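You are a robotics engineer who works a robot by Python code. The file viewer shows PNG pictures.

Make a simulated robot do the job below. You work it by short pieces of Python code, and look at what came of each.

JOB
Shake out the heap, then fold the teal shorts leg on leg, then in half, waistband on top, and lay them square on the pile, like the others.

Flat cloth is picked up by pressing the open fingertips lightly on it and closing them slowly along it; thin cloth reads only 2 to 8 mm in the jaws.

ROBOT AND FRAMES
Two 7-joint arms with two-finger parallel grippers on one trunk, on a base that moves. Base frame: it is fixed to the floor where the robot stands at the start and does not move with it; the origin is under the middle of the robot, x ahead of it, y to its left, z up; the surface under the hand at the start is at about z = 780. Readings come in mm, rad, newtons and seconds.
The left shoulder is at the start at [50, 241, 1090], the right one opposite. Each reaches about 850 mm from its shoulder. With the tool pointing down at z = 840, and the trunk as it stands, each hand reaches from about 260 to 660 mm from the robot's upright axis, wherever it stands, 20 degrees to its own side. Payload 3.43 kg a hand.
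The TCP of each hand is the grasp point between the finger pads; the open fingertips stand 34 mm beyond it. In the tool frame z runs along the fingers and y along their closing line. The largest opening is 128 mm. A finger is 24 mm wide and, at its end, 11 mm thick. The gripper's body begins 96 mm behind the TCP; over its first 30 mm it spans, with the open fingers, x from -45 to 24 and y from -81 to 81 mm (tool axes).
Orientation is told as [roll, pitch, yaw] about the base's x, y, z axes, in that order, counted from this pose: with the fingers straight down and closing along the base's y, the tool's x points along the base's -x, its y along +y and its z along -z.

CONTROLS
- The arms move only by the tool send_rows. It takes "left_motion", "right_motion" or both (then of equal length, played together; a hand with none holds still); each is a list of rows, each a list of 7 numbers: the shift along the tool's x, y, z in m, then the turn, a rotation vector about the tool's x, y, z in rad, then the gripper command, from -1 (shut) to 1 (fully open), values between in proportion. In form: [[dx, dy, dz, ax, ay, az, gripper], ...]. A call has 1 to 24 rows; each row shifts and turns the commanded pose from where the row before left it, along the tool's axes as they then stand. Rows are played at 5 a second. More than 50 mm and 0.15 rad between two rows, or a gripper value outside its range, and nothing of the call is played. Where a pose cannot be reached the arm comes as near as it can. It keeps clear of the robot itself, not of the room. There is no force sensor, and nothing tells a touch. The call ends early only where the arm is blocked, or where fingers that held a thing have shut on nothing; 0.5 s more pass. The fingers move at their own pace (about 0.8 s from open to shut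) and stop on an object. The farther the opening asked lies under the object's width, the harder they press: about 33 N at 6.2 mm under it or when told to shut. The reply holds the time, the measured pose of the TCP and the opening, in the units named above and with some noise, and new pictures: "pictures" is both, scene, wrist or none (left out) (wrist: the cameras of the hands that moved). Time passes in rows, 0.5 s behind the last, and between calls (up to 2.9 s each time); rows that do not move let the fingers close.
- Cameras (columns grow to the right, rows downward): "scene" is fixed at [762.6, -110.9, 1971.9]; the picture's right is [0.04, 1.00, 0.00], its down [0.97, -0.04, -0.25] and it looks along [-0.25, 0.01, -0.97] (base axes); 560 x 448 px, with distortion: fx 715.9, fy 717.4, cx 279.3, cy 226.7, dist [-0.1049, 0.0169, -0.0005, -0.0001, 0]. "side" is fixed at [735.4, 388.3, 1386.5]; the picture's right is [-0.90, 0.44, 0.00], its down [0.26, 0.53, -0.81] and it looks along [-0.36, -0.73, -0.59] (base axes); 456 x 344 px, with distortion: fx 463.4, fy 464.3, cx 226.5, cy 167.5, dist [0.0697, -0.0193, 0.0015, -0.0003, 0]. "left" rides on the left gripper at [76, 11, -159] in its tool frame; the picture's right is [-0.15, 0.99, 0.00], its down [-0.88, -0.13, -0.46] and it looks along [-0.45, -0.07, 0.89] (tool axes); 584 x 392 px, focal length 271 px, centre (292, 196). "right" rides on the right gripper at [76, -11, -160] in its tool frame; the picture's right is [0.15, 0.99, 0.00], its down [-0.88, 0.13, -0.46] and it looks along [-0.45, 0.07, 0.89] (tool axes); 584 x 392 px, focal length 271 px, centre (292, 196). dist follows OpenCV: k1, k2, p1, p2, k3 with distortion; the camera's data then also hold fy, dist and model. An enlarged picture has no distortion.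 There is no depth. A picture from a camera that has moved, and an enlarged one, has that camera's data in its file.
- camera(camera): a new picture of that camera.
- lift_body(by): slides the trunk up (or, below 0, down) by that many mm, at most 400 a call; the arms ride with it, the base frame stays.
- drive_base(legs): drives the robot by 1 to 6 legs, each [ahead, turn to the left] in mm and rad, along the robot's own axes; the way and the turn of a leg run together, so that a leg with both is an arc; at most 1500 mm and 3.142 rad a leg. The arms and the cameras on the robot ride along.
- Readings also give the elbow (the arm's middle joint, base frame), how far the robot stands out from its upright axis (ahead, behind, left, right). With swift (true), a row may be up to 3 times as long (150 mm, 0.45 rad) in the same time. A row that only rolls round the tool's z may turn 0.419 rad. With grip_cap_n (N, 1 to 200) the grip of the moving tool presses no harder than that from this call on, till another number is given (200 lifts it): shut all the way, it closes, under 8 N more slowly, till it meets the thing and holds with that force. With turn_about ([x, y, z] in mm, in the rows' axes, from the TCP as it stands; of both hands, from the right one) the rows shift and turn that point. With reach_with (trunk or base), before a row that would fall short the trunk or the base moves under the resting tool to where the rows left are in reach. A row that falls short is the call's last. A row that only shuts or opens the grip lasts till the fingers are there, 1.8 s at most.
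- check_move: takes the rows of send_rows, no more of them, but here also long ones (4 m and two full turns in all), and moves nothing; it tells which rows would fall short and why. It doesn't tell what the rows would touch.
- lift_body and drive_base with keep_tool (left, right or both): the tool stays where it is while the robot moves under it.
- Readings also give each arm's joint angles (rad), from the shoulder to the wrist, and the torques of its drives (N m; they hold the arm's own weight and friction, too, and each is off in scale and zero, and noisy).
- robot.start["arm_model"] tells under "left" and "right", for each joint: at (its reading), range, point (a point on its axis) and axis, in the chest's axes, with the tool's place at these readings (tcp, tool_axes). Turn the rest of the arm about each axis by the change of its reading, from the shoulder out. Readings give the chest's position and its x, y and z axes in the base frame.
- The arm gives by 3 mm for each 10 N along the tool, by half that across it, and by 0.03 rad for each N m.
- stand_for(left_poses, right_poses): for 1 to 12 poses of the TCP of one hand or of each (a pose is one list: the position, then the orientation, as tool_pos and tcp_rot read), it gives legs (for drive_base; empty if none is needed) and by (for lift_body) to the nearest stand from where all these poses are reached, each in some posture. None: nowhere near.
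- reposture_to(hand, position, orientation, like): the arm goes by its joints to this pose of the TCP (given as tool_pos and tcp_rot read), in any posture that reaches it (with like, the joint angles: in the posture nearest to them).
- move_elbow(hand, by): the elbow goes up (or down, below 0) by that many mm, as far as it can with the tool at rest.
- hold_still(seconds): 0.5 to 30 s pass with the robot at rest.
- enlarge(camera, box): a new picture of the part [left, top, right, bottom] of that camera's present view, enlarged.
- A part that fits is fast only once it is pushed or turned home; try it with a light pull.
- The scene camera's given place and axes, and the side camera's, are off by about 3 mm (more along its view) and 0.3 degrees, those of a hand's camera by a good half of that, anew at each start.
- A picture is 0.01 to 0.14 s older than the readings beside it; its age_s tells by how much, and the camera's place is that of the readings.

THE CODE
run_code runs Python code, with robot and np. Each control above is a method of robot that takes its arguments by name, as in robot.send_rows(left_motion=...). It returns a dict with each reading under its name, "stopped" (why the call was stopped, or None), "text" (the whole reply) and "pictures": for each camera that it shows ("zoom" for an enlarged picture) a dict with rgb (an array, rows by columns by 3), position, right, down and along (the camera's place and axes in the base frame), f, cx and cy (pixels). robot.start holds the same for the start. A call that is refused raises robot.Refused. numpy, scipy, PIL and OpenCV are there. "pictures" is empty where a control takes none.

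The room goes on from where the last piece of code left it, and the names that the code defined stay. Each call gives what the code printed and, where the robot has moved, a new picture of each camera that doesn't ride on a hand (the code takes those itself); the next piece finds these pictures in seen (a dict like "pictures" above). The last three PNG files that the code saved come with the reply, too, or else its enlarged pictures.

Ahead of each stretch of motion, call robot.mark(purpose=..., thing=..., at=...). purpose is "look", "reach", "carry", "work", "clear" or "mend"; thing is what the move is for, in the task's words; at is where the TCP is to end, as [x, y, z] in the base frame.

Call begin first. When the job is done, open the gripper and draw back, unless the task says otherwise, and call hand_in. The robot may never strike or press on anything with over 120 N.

Request:
begin()

```text
The code runs in /workdir/runs/start0.
clock: 0.0
left_tool_pos: [431.0, 91.9, 1084.5]
left_tcp_rot: [0.0, 0.0, 0.002]
left_opening: 128.0
left_joint angles: [2.238, 0.414, -1.742, 1.522, -0.97, 1.709, -2.042]
left_joint torques: [12.6, -0.38, 4.37, -2.36, 0.02, -0.06, 0.23]
left_elbow: [282.0, 348.0, 1268.0]
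right_tool_pos: [387.3, -293.1, 1045.6]
right_tcp_rot: [0.0, 0.0, 0.002]
right_opening: 128.0
right_joint angles: [-0.291, 2.368, 0.534, 1.883, -0.815, 1.449, -2.541]
right_joint torques: [8.59, 5.38, 4.55, -4.32, 0.03, 0.06, -0.01]
right_elbow: [132.0, -450.0, 1305.0]
trunk travel left (down, up): [-262.0, 140.0]
robot x, y, heading: [-0.3, 1.2, -0.003]
stands out: [480.0, 280.0, 410.0, 520.0]
chest position: [-0.0, 0.0, 1090.3]
chest axes: [[1.0, 0.0, 0.0], [0.0, 1.0, 0.0], [0.0, 0.0, 1.0]]
at 0 s; pictures: scene, side
```

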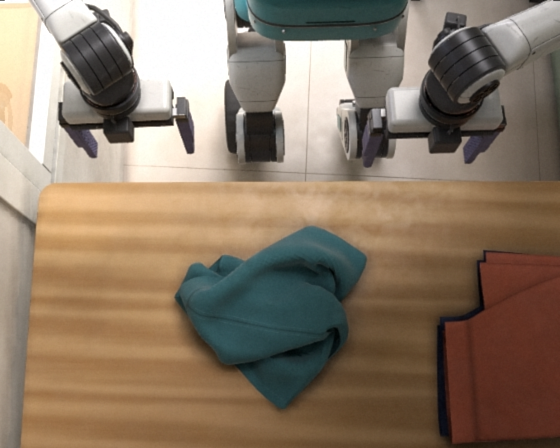

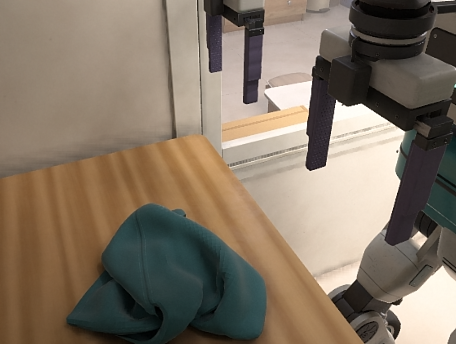

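```python
print(robot.start.keys())
print({k:(v if k not in('pictures',) else None) for k,v in robot.start.items() if k not in ('arm_model','text')})
print(robot.start['arm_model'])
for k,p in robot.start['pictures'].items():
    print(k,{a:b for a,b in p.items() if a!='rgb'})
from PIL import Image
r=robot.camera(camera='left'); Image.fromarray(r['pictures']['left']['rgb']).resize((1168,784)).save('l.png')
print({a:b for a,b in r['pictures']['left'].items() if a!='rgb'})
r=robot.camera(camera='right'); Image.fromarray(r['pictures']['right']['rgb']).resize((1168,784)).save('r.png')
r=robot.enlarge(camera='scene',box=[150,200,400,420]); Image.fromarray(r['pictures']['zoom']['rgb']).save('z.png')
print({a:b for a,b in r['pictures']['zoom'].items() if a!='rgb'}, r['pictures']['zoom']['rgb'].shape)
```

```text
dict_keys(['stopped', 'text', 'clock', 'left_tool_pos', 'left_tcp_rot', 'left_opening', 'left_joint angles', 'left_joint torques', 'left_elbow', 'right_tool_pos', 'right_tcp_rot', 'right_opening', 'right_joint angles', 'right_joint torques', 'right_elbow', 'trunk travel left (down, up)', 'robot x, y, heading', 'stands out', 'chest position', 'chest axes', 'pictures', 'arm_model'])
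{'stopped': None, 'clock': 0.0, 'left_tool_pos': [431.0, 91.9, 1084.5], 'left_tcp_rot': [0.0, 0.0, 0.002], 'left_opening': 128.0, 'left_joint angles': [2.238, 0.414, -1.742, 1.522, -0.97, 1.709, -2.042], 'left_joint torques': [12.6, -0.38, 4.37, -2.36, 0.02, -0.06, 0.23], 'left_elbow': [282.0, 348.0, 1268.0], 'right_tool_pos': [387.3, -293.1, 1045.6], 'right_tcp_rot': [0.0, 0.0, 0.002], 'right_opening': 128.0, 'right_joint angles': [-0.291, 2.368, 0.534, 1.883, -0.815, 1.449, -2.541], 'right_joint torques': [8.59, 5.38, 4.55, -4.32, 0.03, 0.06, -0.01], 'right_elbow': [132.0, -450.0, 1305.0], 'trunk travel left (down, up)': [-262.0, 140.0], 'robot x, y, heading': [-0.3, 1.2, -0.003], 'stands out': [480.0, 280.0, 410.0, 520.0], 'chest position': [-0.0, 0.0, 1090.3], 'chest axes': [[1.0, 0.0, 0.0], [0.0, 1.0, 0.0], [0.0, 0.0, 1.0]], 'pictures': None}
{'left': {'at': [2.23699, 0.41329, -1.74219, 1.5221, -0.9704, 1.70833, -2.04238], 'range': [[-1.15192, 2.96706], [-0.40143, 2.56563], [-2.56563, 2.56563], [0.03491, 2.51327], [-2.86234, 2.86234], [-2.00713, 2.00713], [-3.00197, 3.00197]], 'point': [[50.0, 176.7, 0.0], [50.0, 241.1, 0.0], [117.0, 278.5, 52.6], [281.5, 347.6, 177.6], [338.8, 271.9, 202.1], [430.9, 92.0, 230.2], [430.9, 92.0, 175.2]], 'axis': [[0.0, -1.0, 0.0], [-0.618, 0.0, 0.7862], [-0.72, -0.4017, -0.5659], [0.555, 0.1563, -0.817], [-0.4512, 0.8817, -0.1379], [0.8902, 0.4556, 0.0004], [-0.0007, 0.0004, 1.0]], 'slides': [False, False, False, False, False, False, False], 'tcp': [431.0, 91.9, -5.8], 'tool_axes': [[-1.0, -0.0015, -0.0007], [-0.0015, 1.0, -0.0004], [0.0007, -0.0004, -1.0]]}, 'right': {'at': [-0.29147, 2.36824, 0.53425, 1.88356, -0.81489, 1.44897, -2.54102], 'range': [[-1.15192, 2.96706], [-0.40143, 2.56563], [-2.56563, 2.56563], [0.03491, 2.51327],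 [-2.86234, 2.86234], [-2.00713, 2.00713], [-3.00197, 3.00197]], 'point': [[50.0, -176.8, 0.0], [50.0, -241.2, 0.0], [69.1, -306.1, 63.7], [132.3, -450.4, 214.3], [220.5, -407.5, 216.2], [387.4, -293.0, 191.4], [387.4, -293.0, 136.4]], 'axis': [[0.0, -1.0, 0.0], [-0.9578, 0.0, 0.2874], [0.2057, -0.6985, 0.6854], [-0.315, 0.6158, 0.7222], [0.8184, 0.5616, -0.122], [-0.5659, 0.8245, -0.0001], [-0.0003, -0.0004, -1.0]], 'slides': [False, False, False, False, False, False, False], 'tcp': [387.3, -293.1, -44.6], 'tool_axes': [[-1.0, -0.0009, 0.0003], [-0.0009, 1.0, -0.0004], [-0.0003, -0.0004, -1.0]]}}
scene {'position': array([ 762.6, -110.9, 1971.9]), 'right': array([0.044, 0.999, 0.   ]), 'down': array([ 0.9674, -0.0426, -0.2495]), 'along': array([-0.2492,  0.011 , -0.9684]), 'f': 715.9, 'cx': 279.3, 'cy': 226.7, 'fy': 717.4, 'dist': array([-1.049e-01,  1.690e-02, -5.000e-04, -1.000e-04,  0.000e+00]), 'model': 'radial', 'age_s': 0.061}
right {'position': array([ 311.8, -304.3, 1205. ]), 'right': array([-0.1466,  0.9892, -0.    ]), 'down': array([0.8807, 0.1306, 0.4554]), 'along': array([ 0.4504,  0.0667, -0.8903]), 'f': 271.0, 'cx': 292.0, 'cy': 196.0, 'age_s': 0.022}
left {'position': array([ 354.2,  103.3, 1244.3]), 'right': array([ 1.457e-01,  9.893e-01, -1.000e-04]), 'down': array([ 0.8803, -0.1296,  0.4563]), 'along': array([ 0.4513, -0.0666, -0.8899]), 'f': 271.0, 'cx': 292.0, 'cy': 196.0, 'age_s': 0.043}
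side {'position': array([ 735.4,  388.3, 1386.5]), 'right': array([-0.8967,  0.4427,  0.    ]), 'down': array([ 0.26  ,  0.5267, -0.8093]), 'along': array([-0.3582, -0.7257, -0.5874]), 'f': 463.4, 'cx': 226.5, 'cy': 167.5, 'fy': 464.3, 'dist': array([ 0.0697, -0.0193,  0.0015, -0.0003,  0.    ]), 'model': 'radial', 'age_s': 0.11}
{'position': array([ 354.2,  103.3, 1244.3]), 'right': array([ 1.457e-01,  9.893e-01, -1.000e-04]), 'down': array([ 0.8803, -0.1296,  0.4563]), 'along': array([ 0.4513, -0.0666, -0.8899]), 'f': 271.0, 'cx': 292.0, 'cy': 196.0, 'age_s': 0.043}
{'position': array([ 762.6, -110.9, 1971.9]), 'right': array([0.044, 0.999, 0.   ]), 'down': array([ 0.9674, -0.0426, -0.2495]), 'along': array([-0.2492,  0.011 , -0.9684]), 'f': 1437.6, 'cx': 288.7, 'cy': 53.5, 'age_s': 0.061} (445, 560, 3)
at 0 s; pictures: l.png, r.png, z.png
```

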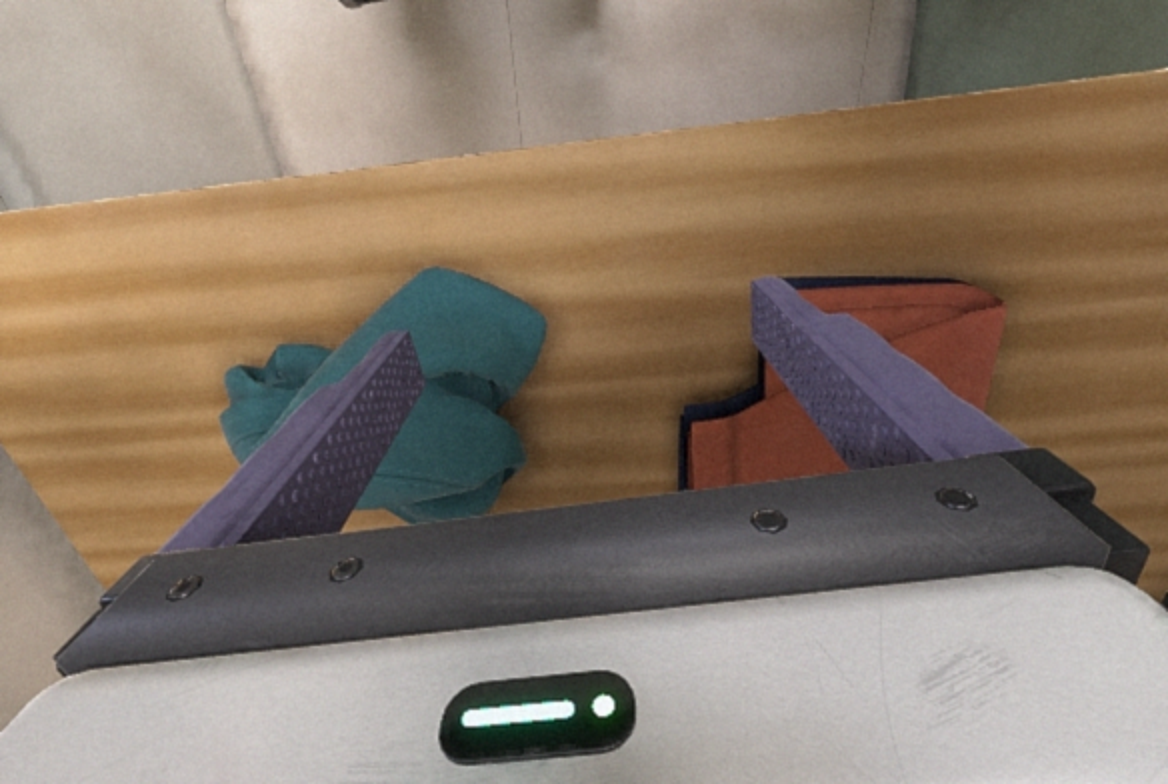

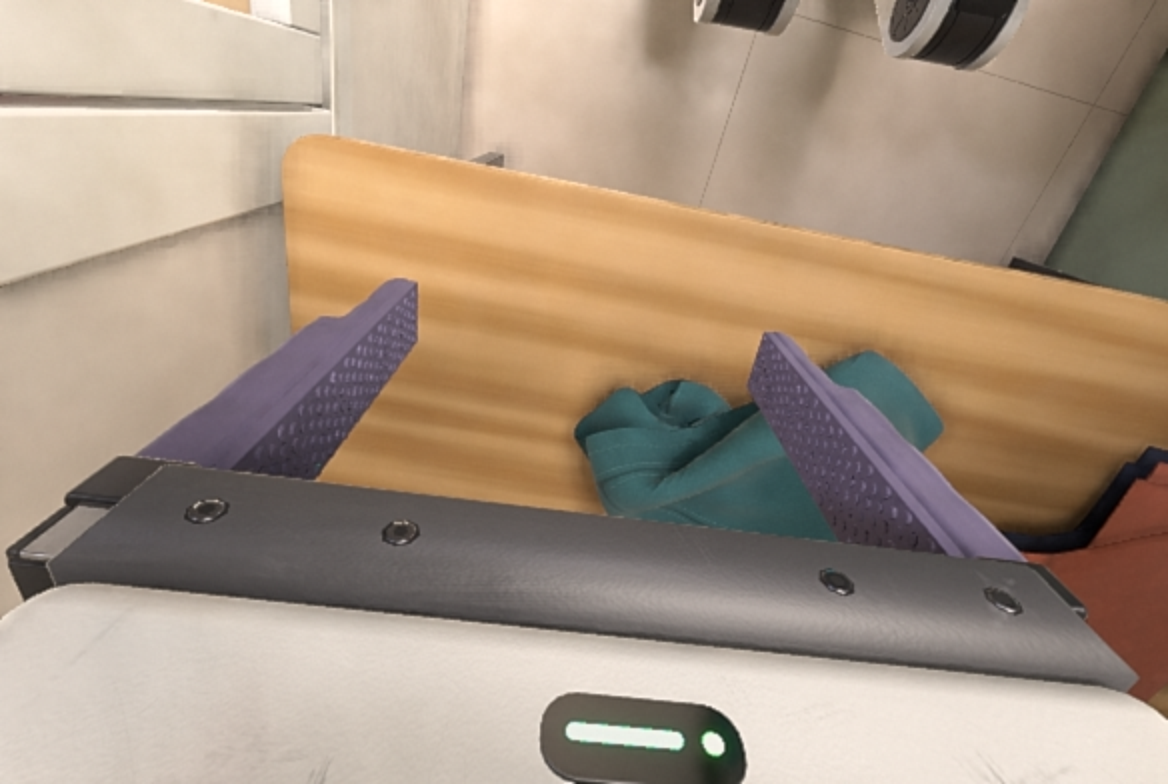

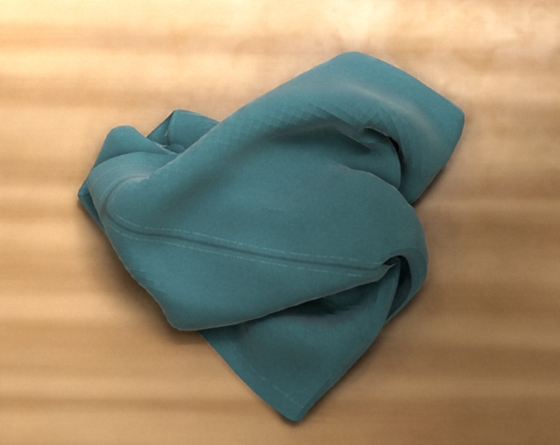

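```python
import cv2
from PIL import Image, ImageDraw
from scipy.spatial.transform import Rotation as Rot
def K_of(p):
    return np.array([[p['f'],0,p['cx']],[0,p.get('fy',p['f']),p['cy']],[0,0,1.]])
def D_of(p): return np.array(p.get('dist',np.zeros(5)),float)
def ray(p,u,v):
    n=cv2.undistortPoints(np.array([[[u,v]]],float),K_of(p),D_of(p))[0,0]
    d=n[0]*p['right']+n[1]*p['down']+p['along']
    return np.array(p['position'],float),d/np.linalg.norm(d)
def onz(p,u,v,z=780):
    o,d=ray(p,u,v); return o+d*(z-o[2])/d[2]
def proj(p,P):
    P=np.atleast_2d(np.array(P,float))-p['position']
    c=np.stack([P@p['right'],P@p['down'],P@p['along']],1)
    return cv2.projectPoints(c,np.zeros(3),np.zeros(3),K_of(p),D_of(p))[0][:,0]
def tri(*obs):
    A=np.zeros((3,3));b=np.zeros(3);R=[]
    for p,u,v in obs:
        o,d=ray(p,u,v);M=np.eye(3)-np.outer(d,d);A+=M;b+=M@o;R.append((o,M))
    X=np.linalg.solve(A,b)
    return X,[np.linalg.norm(M@(X-o)) for o,M in R]
def save(p,name,s=1):
    im=Image.fromarray(p['rgb'])
    if s!=1: im=im.resize((int(im.width*s),int(im.height*s)),Image.BICUBIC)
    im.save(name)
def zoom(cam,box,name=None,s=1):
    p=robot.enlarge(camera=cam,box=box)['pictures']['zoom']
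    if name: save(p,name,s)
    return p
def cam(c): return robot.camera(camera=c)['pictures'][c]
def ortho(p,name,x0=250,x1=900,y0=-550,y1=550,z=780,s=1.0,grid=True,gain=1.0):
    # robot view: x up, y to the left
    xs=np.arange(x1,x0,-1/s); ys=np.arange(y1,y0,-1/s)
    X,Y=np.meshgrid(xs,ys,indexing='ij')
    uv=proj(p,np.stack([X.ravel(),Y.ravel(),np.full(X.size,z)],1)).reshape(X.shape+(2,)).astype(np.float32)
    im=cv2.remap(p['rgb'],uv[...,0],uv[...,1],cv2.INTER_CUBIC)
    im=Image.fromarray(np.clip(im*float(gain),0,255).astype(np.uint8));d=ImageDraw.Draw(im)
    if grid:
        for x in range(int(np.ceil(x0/50)*50),int(x1),50):
            d.line([(0,(x1-x)*s),(10,(x1-x)*s)],fill='white'); d.text((12,(x1-x)*s-5),str(x),fill='yellow')
            for y in range(int(np.ceil(y0/50)*50),int(y1),50):
                cx,cy=(y1-y)*s,(x1-x)*s
                d.line([(cx-2,cy),(cx+2,cy)],fill='white');d.line([(cx,cy-2),(cx,cy+2)],fill='white')
        for y in range(int(np.ceil(y0/50)*50),int(y1),50):
            d.text(((y1-y)*s-10,2),str(y),fill='yellow')
    if name: im.save(name)
    return im
S0=cam('scene'); D0=cam('side'); L0=cam('left'); R0=cam('right')
ortho(S0,'o.png',x0=300,x1=900,y0=-600,y1=450,s=1.2)
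zp=zoom('scene',[400,230,560,448],'zp.png',1.5)
zs=zoom('side',[50,170,290,344],'zs.png',2)
for uv in [(40,185),(300,182),(559,181),(22,447),(559,447)]: print(uv,onz(S0,*uv))
```

```text
(40, 185) [ 361.51189665 -516.39941109  780.        ]
(300, 182) [377.04269295 -57.66962766 780.        ]
(559, 181) [394.23403617 403.09747797 780.        ]
(22, 447) [ 807.07675798 -532.40022828  780.        ]
(559, 447) [846.57771559 342.74876311 780.        ]
at 0 s; pictures: o.png, zp.png, zs.png
```

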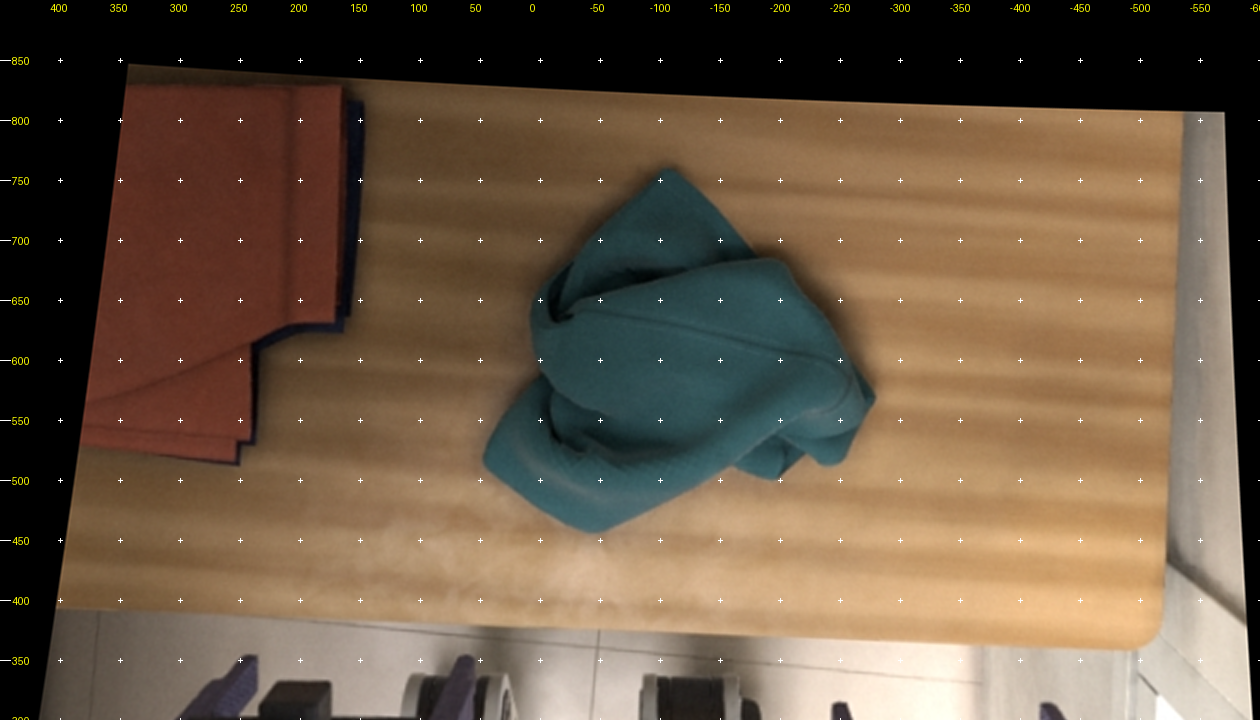

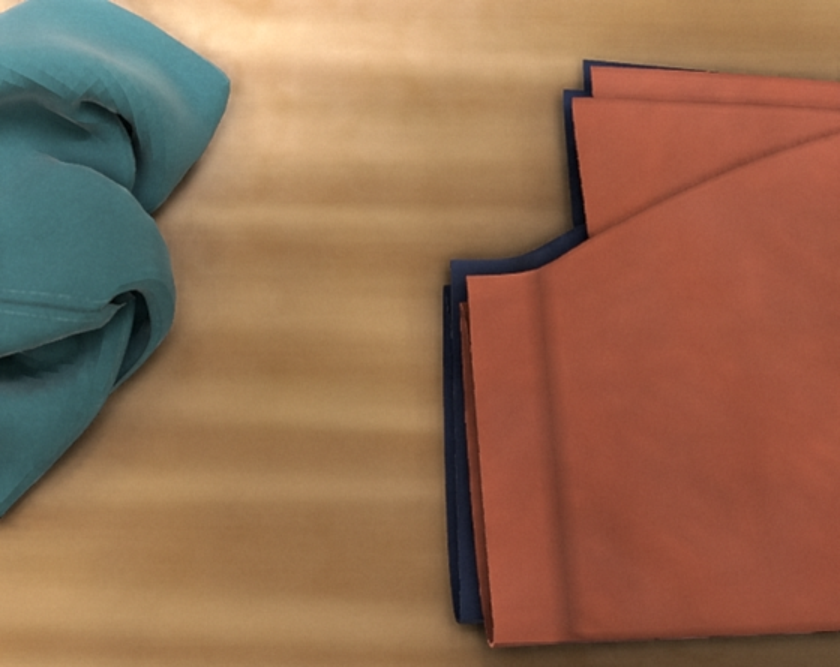

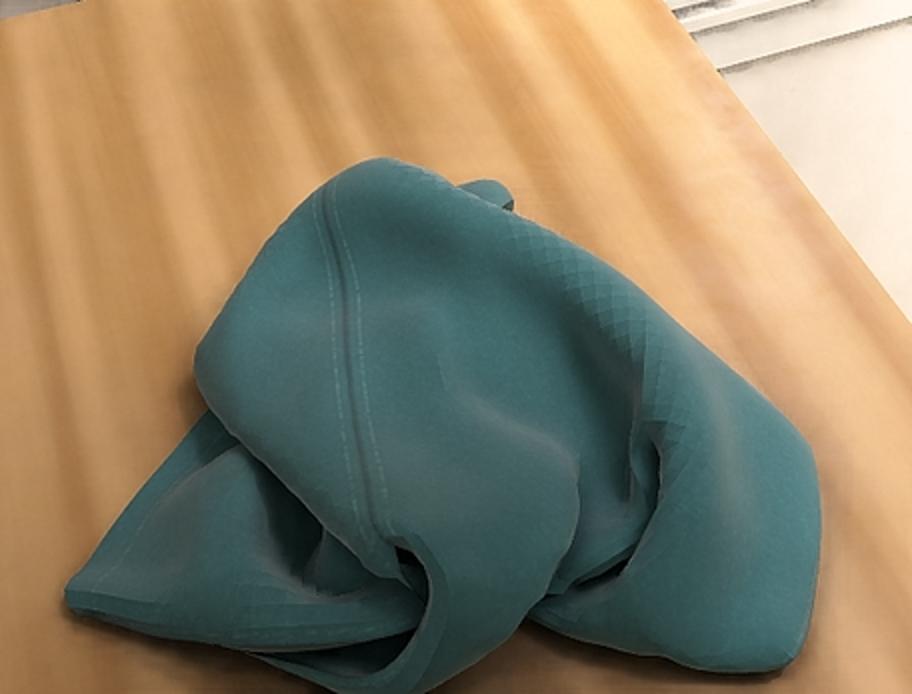

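```python
ortho(L0,'o.png',x0=300,x1=1000,y0=-600,y1=800,s=1.0)
a=zoom('scene',[165,235,285,355],'za.png',2)
b=zoom('right',[270,150,480,290],'zb.png',2)
```

```text
at 0 s; pictures: o.png, za.png, zb.png
```

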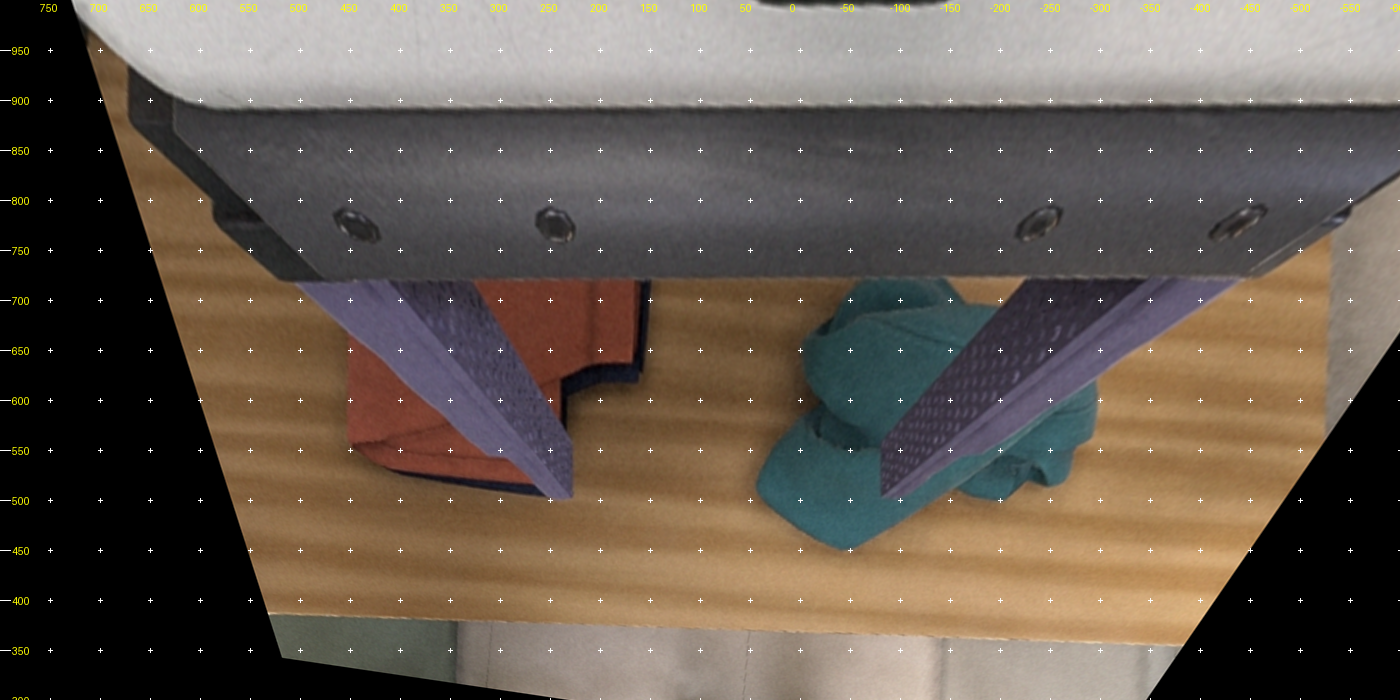

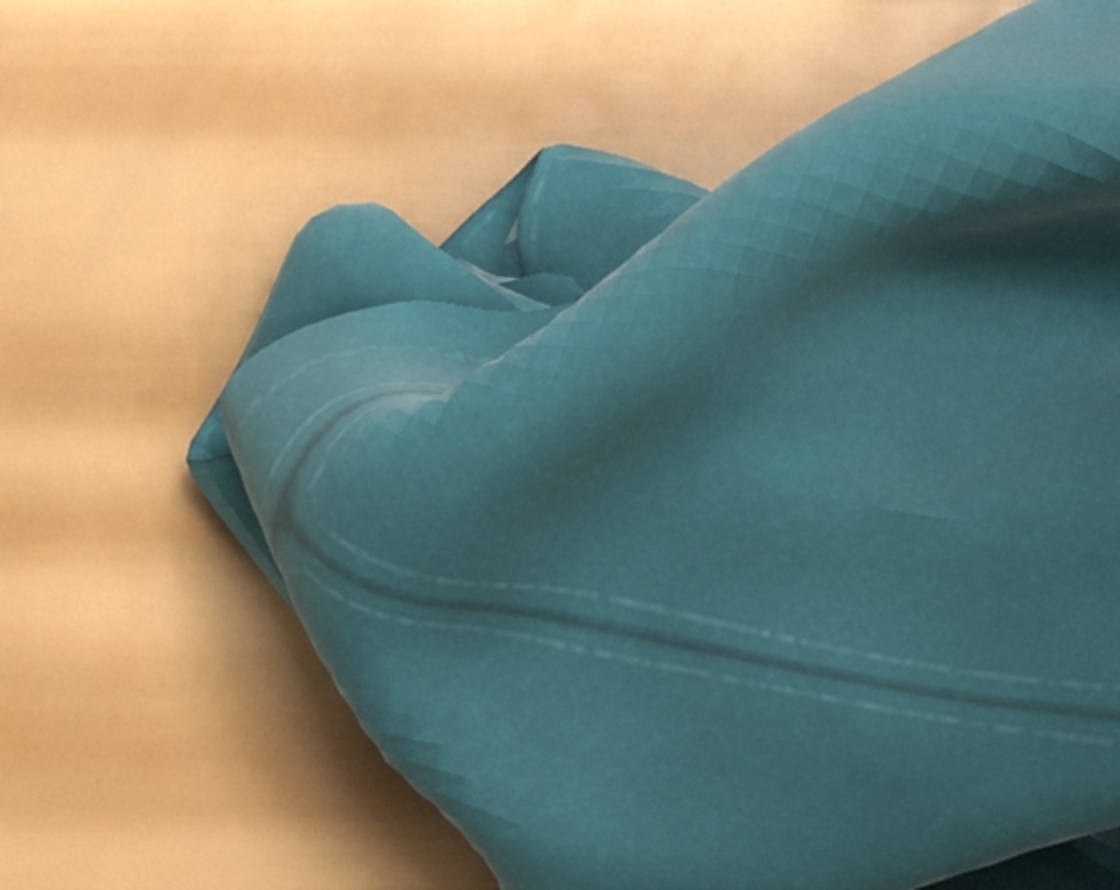

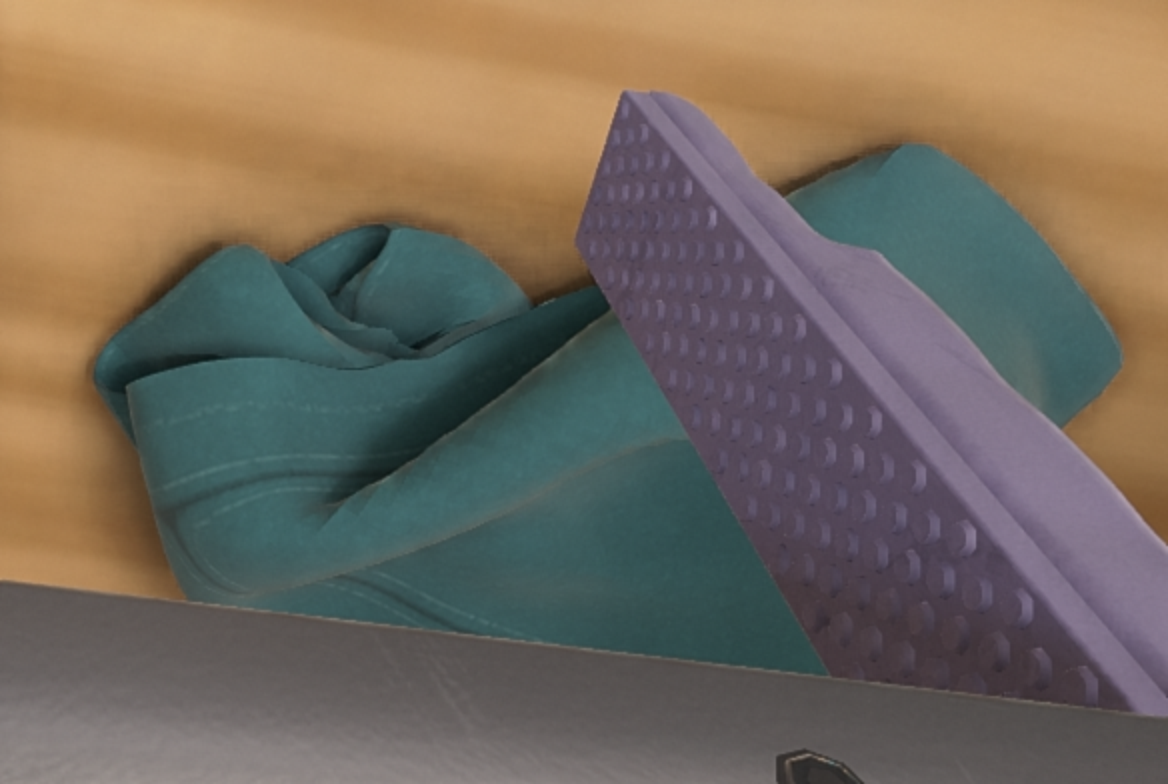

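```python
def enh(p,name,s=2,lo=1,hi=99.5):
    a=p['rgb'].astype(float); g=a[...,1]
    m=(a[...,1]>a[...,0]*1.15)
    l,h=np.percentile(g[m],[lo,hi])
    o=np.clip((a-l*0.8)/(h-l*0.8)*255,0,255).astype(np.uint8)
    im=Image.fromarray(o); im.resize((int(im.width*s),int(im.height*s)),Image.BICUBIC).save(name)
a=zoom('right',[280,180,385,270]); enh(a,'za.png')
b=zoom('scene',[230,290,360,415]); enh(b,'zb.png')
c=zoom('left',[100,120,290,270]); enh(c,'zc.png')
```

```text
at 0 s; pictures: za.png, zb.png, zc.png
```

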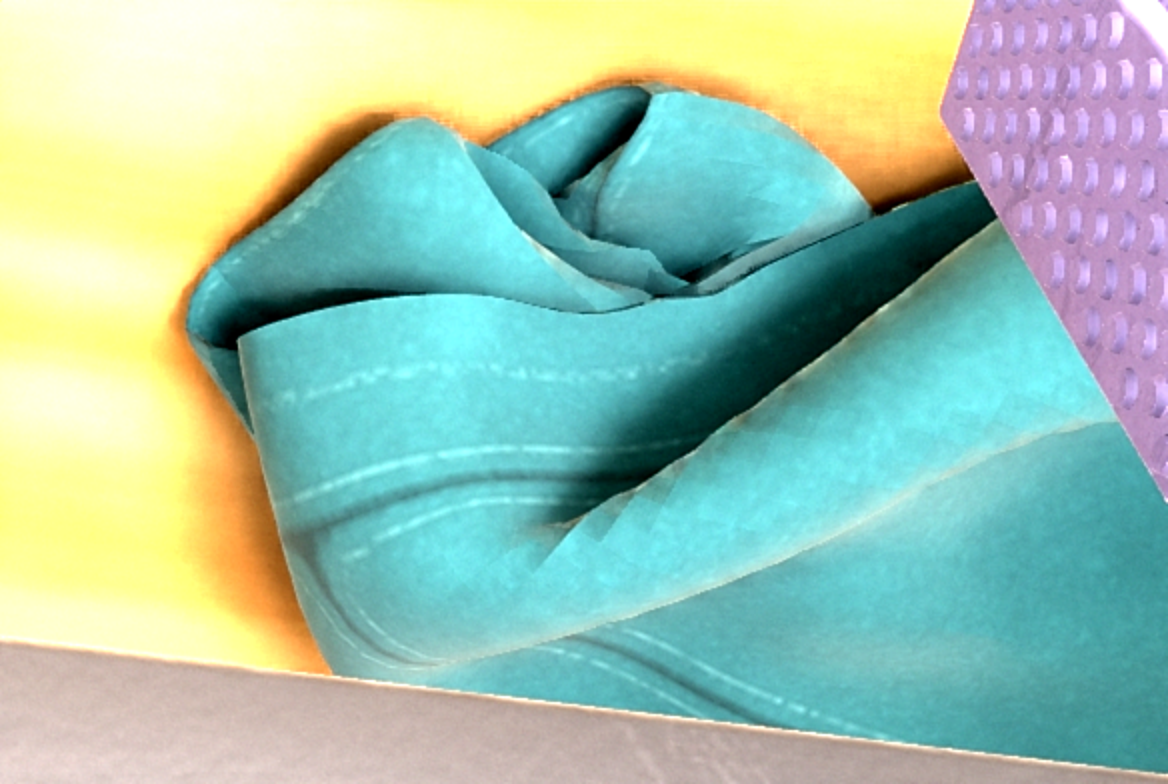

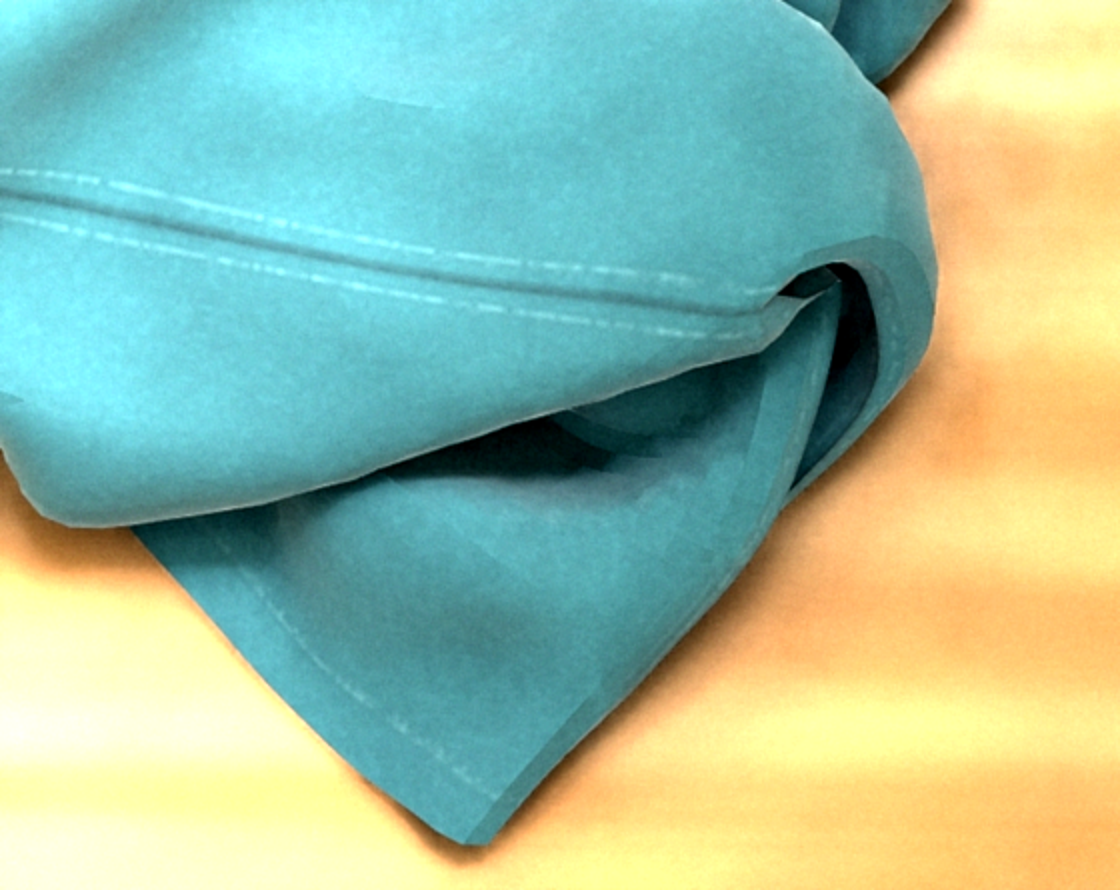

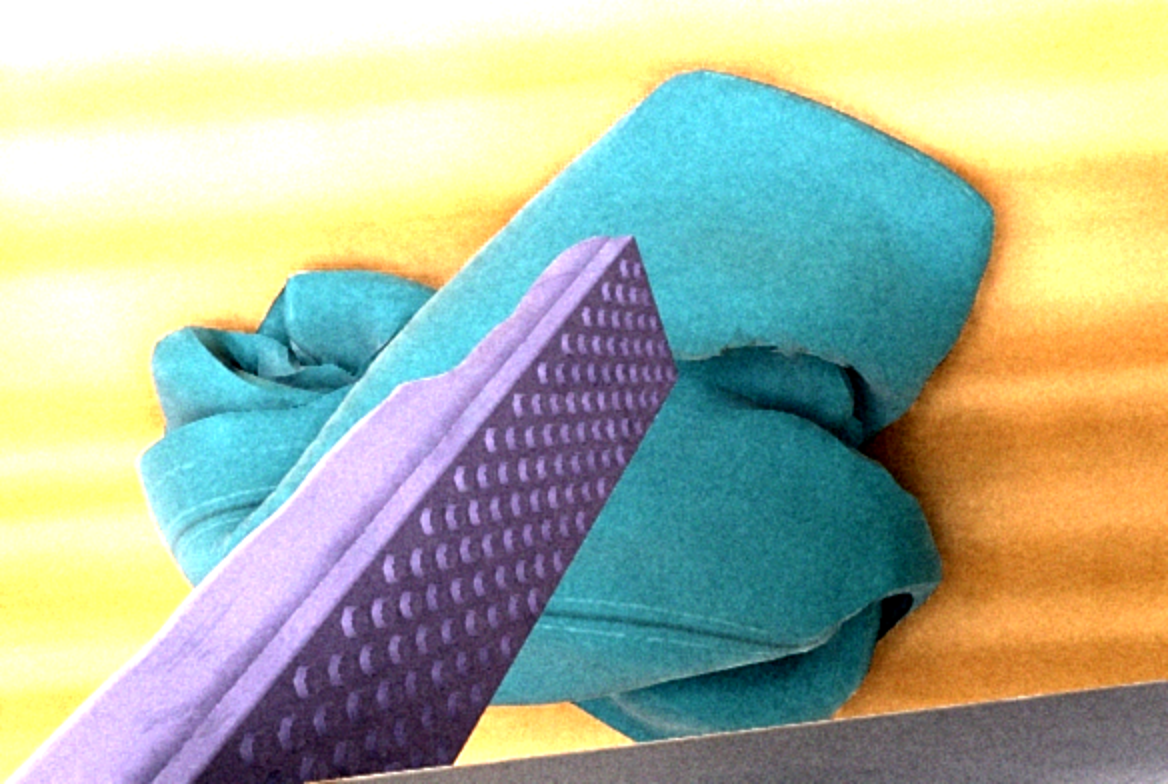

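```python
zr=a; zl=c
zs=zoom('scene',[165,235,285,355])
print('wb corner',tri((zr,240/2,338/2),(zl,141/2,462/2)), tri((zr,240/2,338/2),(zs,223/2,400/2)))
print('T',tri((zr,300/2,540/2),(zs,283/2,520/2)))
print('bump1',tri((zr,410/2,120/2),(zs,345/2,205/2),(zl,185/2,328/2)))
print('pt2',tri((zr,652/2,88/2),(zs,548/2,148/2),(zl,290/2,276/2)))
zb=b
zsd=zoom('side',[50,170,290,344])
print('hem corner',tri((zb,480/2,842/2),(zsd,66/2,600/2)))
print('crotch',tri((zb,765/2,310/2),(zsd,395/2,545/2),(zl,835/2,630/2)))
# table corner
print('table corner',tri((S0,44,187),(R0,296/2,141/2),(D0,203,135)))
save(S0,'s.png',2); save(D0,'d.png',2)
print(zoom('scene',[200,0,420,190],'z.png',1.5)['f'])
```

```text
wb corner (array([ 553.26001767, -266.32607752,  809.15619697]), [np.float64(1.701953579611059), np.float64(1.701953579611117)]) (array([ 560.2249285 , -266.64967075,  801.54213459]), [np.float64(0.9327477889358988), np.float64(0.932747788935936)])
T (array([ 591.04409085, -250.42845553,  824.42958833]), [np.float64(1.2958613940574653), np.float64(1.2958613940574342)])
bump1 (array([ 512.71604119, -240.60365852,  789.91490695]), [np.float64(1.5926029716678545), np.float64(2.093420421651337), np.float64(2.0560802026425202)])
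pt2 (array([ 499.95422772, -195.10692518,  789.35940412]), [np.float64(2.046415584289822), np.float64(3.4755580170710036), np.float64(3.301804439719886)])
hem corner (array([ 758.72265801, -103.53803224,  792.23013819]), [np.float64(1.5040644670247052), np.float64(1.5040644670250047)])
crotch (array([643.29341601, -34.23212282, 834.64381302]), [np.float64(4.497558225750583), np.float64(4.546067174743743), np.float64(3.666277253669643)])
table corner (array([ 360.25046249, -508.05408747,  778.33893322]), [np.float64(4.900047844474247), np.float64(2.816578158327947), np.float64(3.448230173124113)])
1653.9
at 0 s; pictures: s.png, d.png, z.png
```

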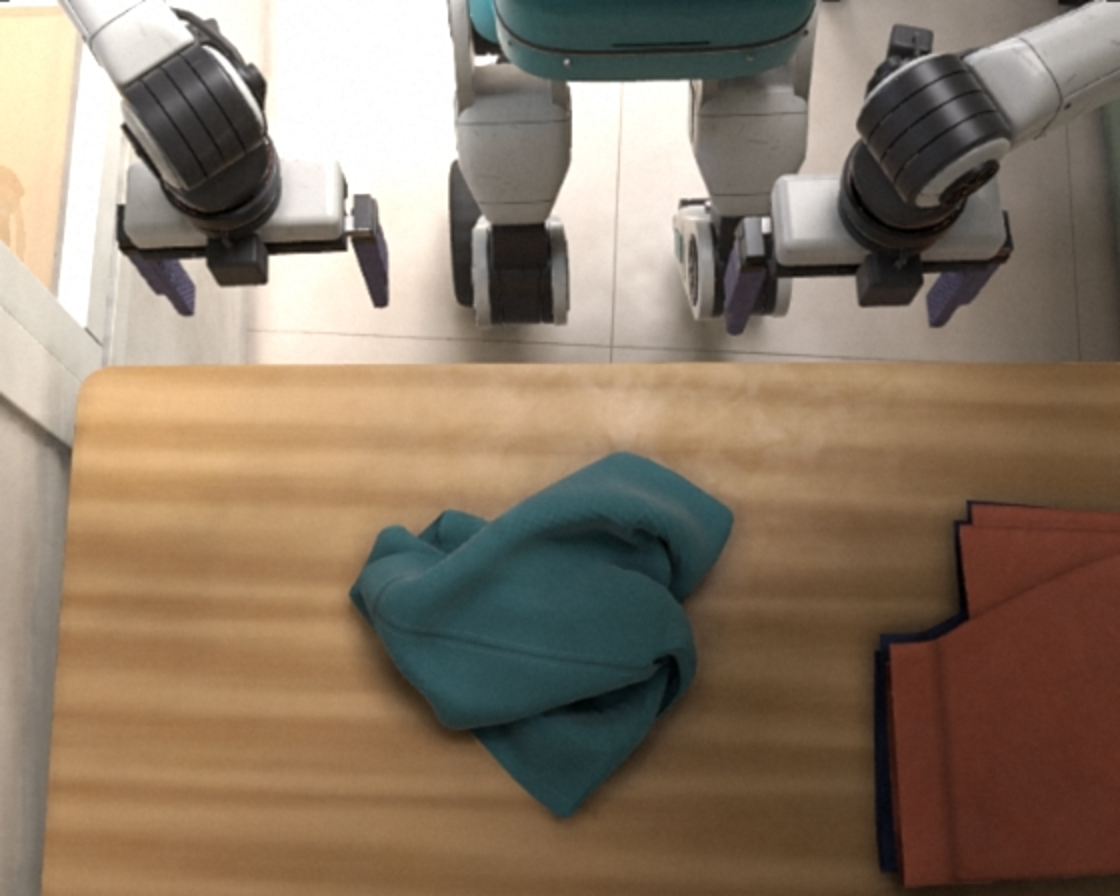

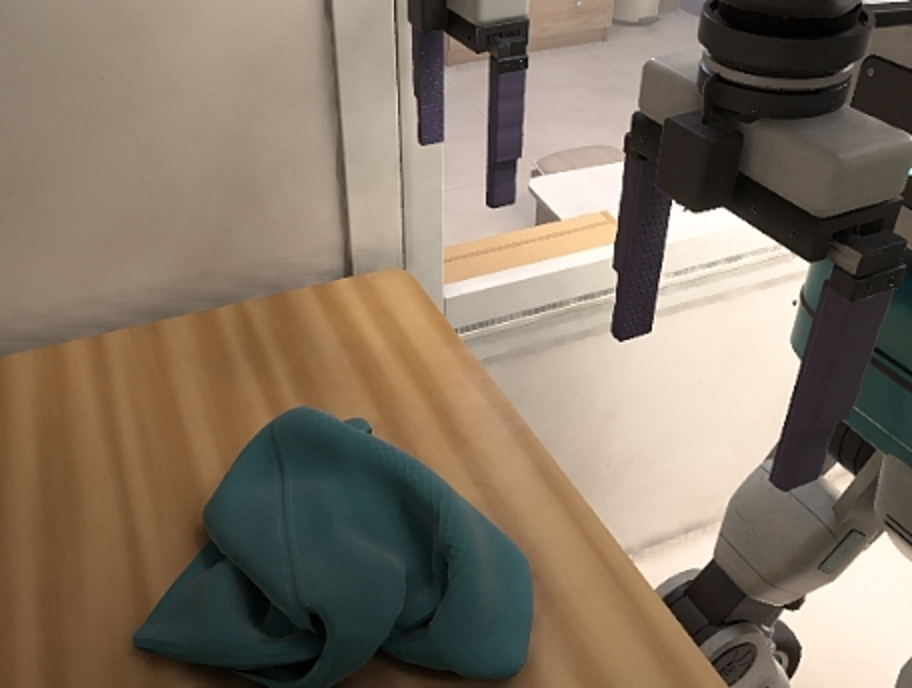

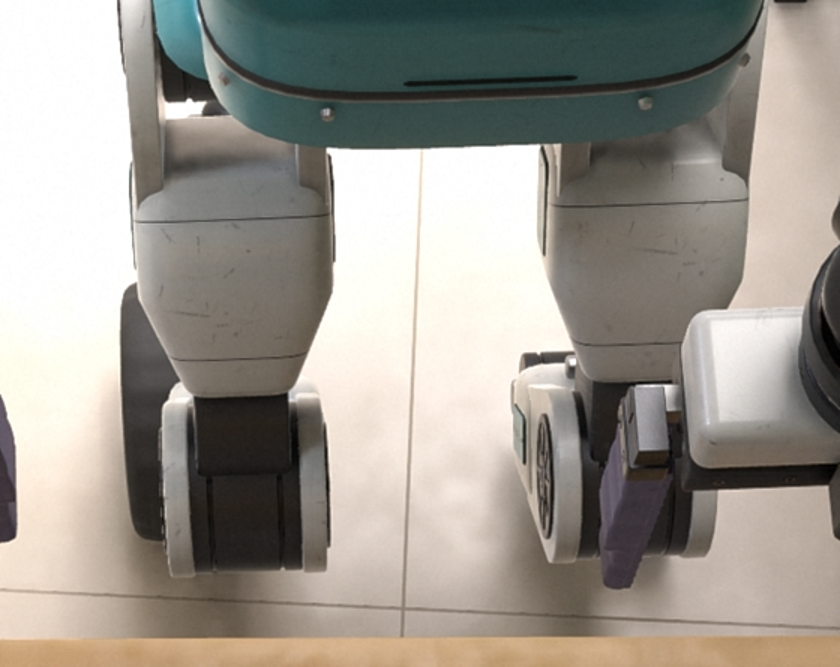

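```python
print('wall foot',onz(S0,122,165,0),onz(S0,133,10,0), onz(D0,315,279,0))
print('frame',tri((S0,55,172),(D0,222,150)))
a=zoom('right',[380,160,485,245]); enh(a,'za.png')
b=zoom('scene',[270,215,380,305]); enh(b,'zb.png')
c=zoom('side',[160,230,280,344]); enh(c,'zc.png')
```

```text
wall foot [  49.13623801 -540.08655479    0.        ] [-463.22906241 -515.28361914    0.        ] [ -93.20291565 -528.87510625    0.        ]
frame (array([ 311.70823744, -508.24812047,  720.3619109 ]), [np.float64(5.56669962277715), np.float64(5.566699622777133)])
at 0 s; pictures: za.png, zb.png, zc.png
```

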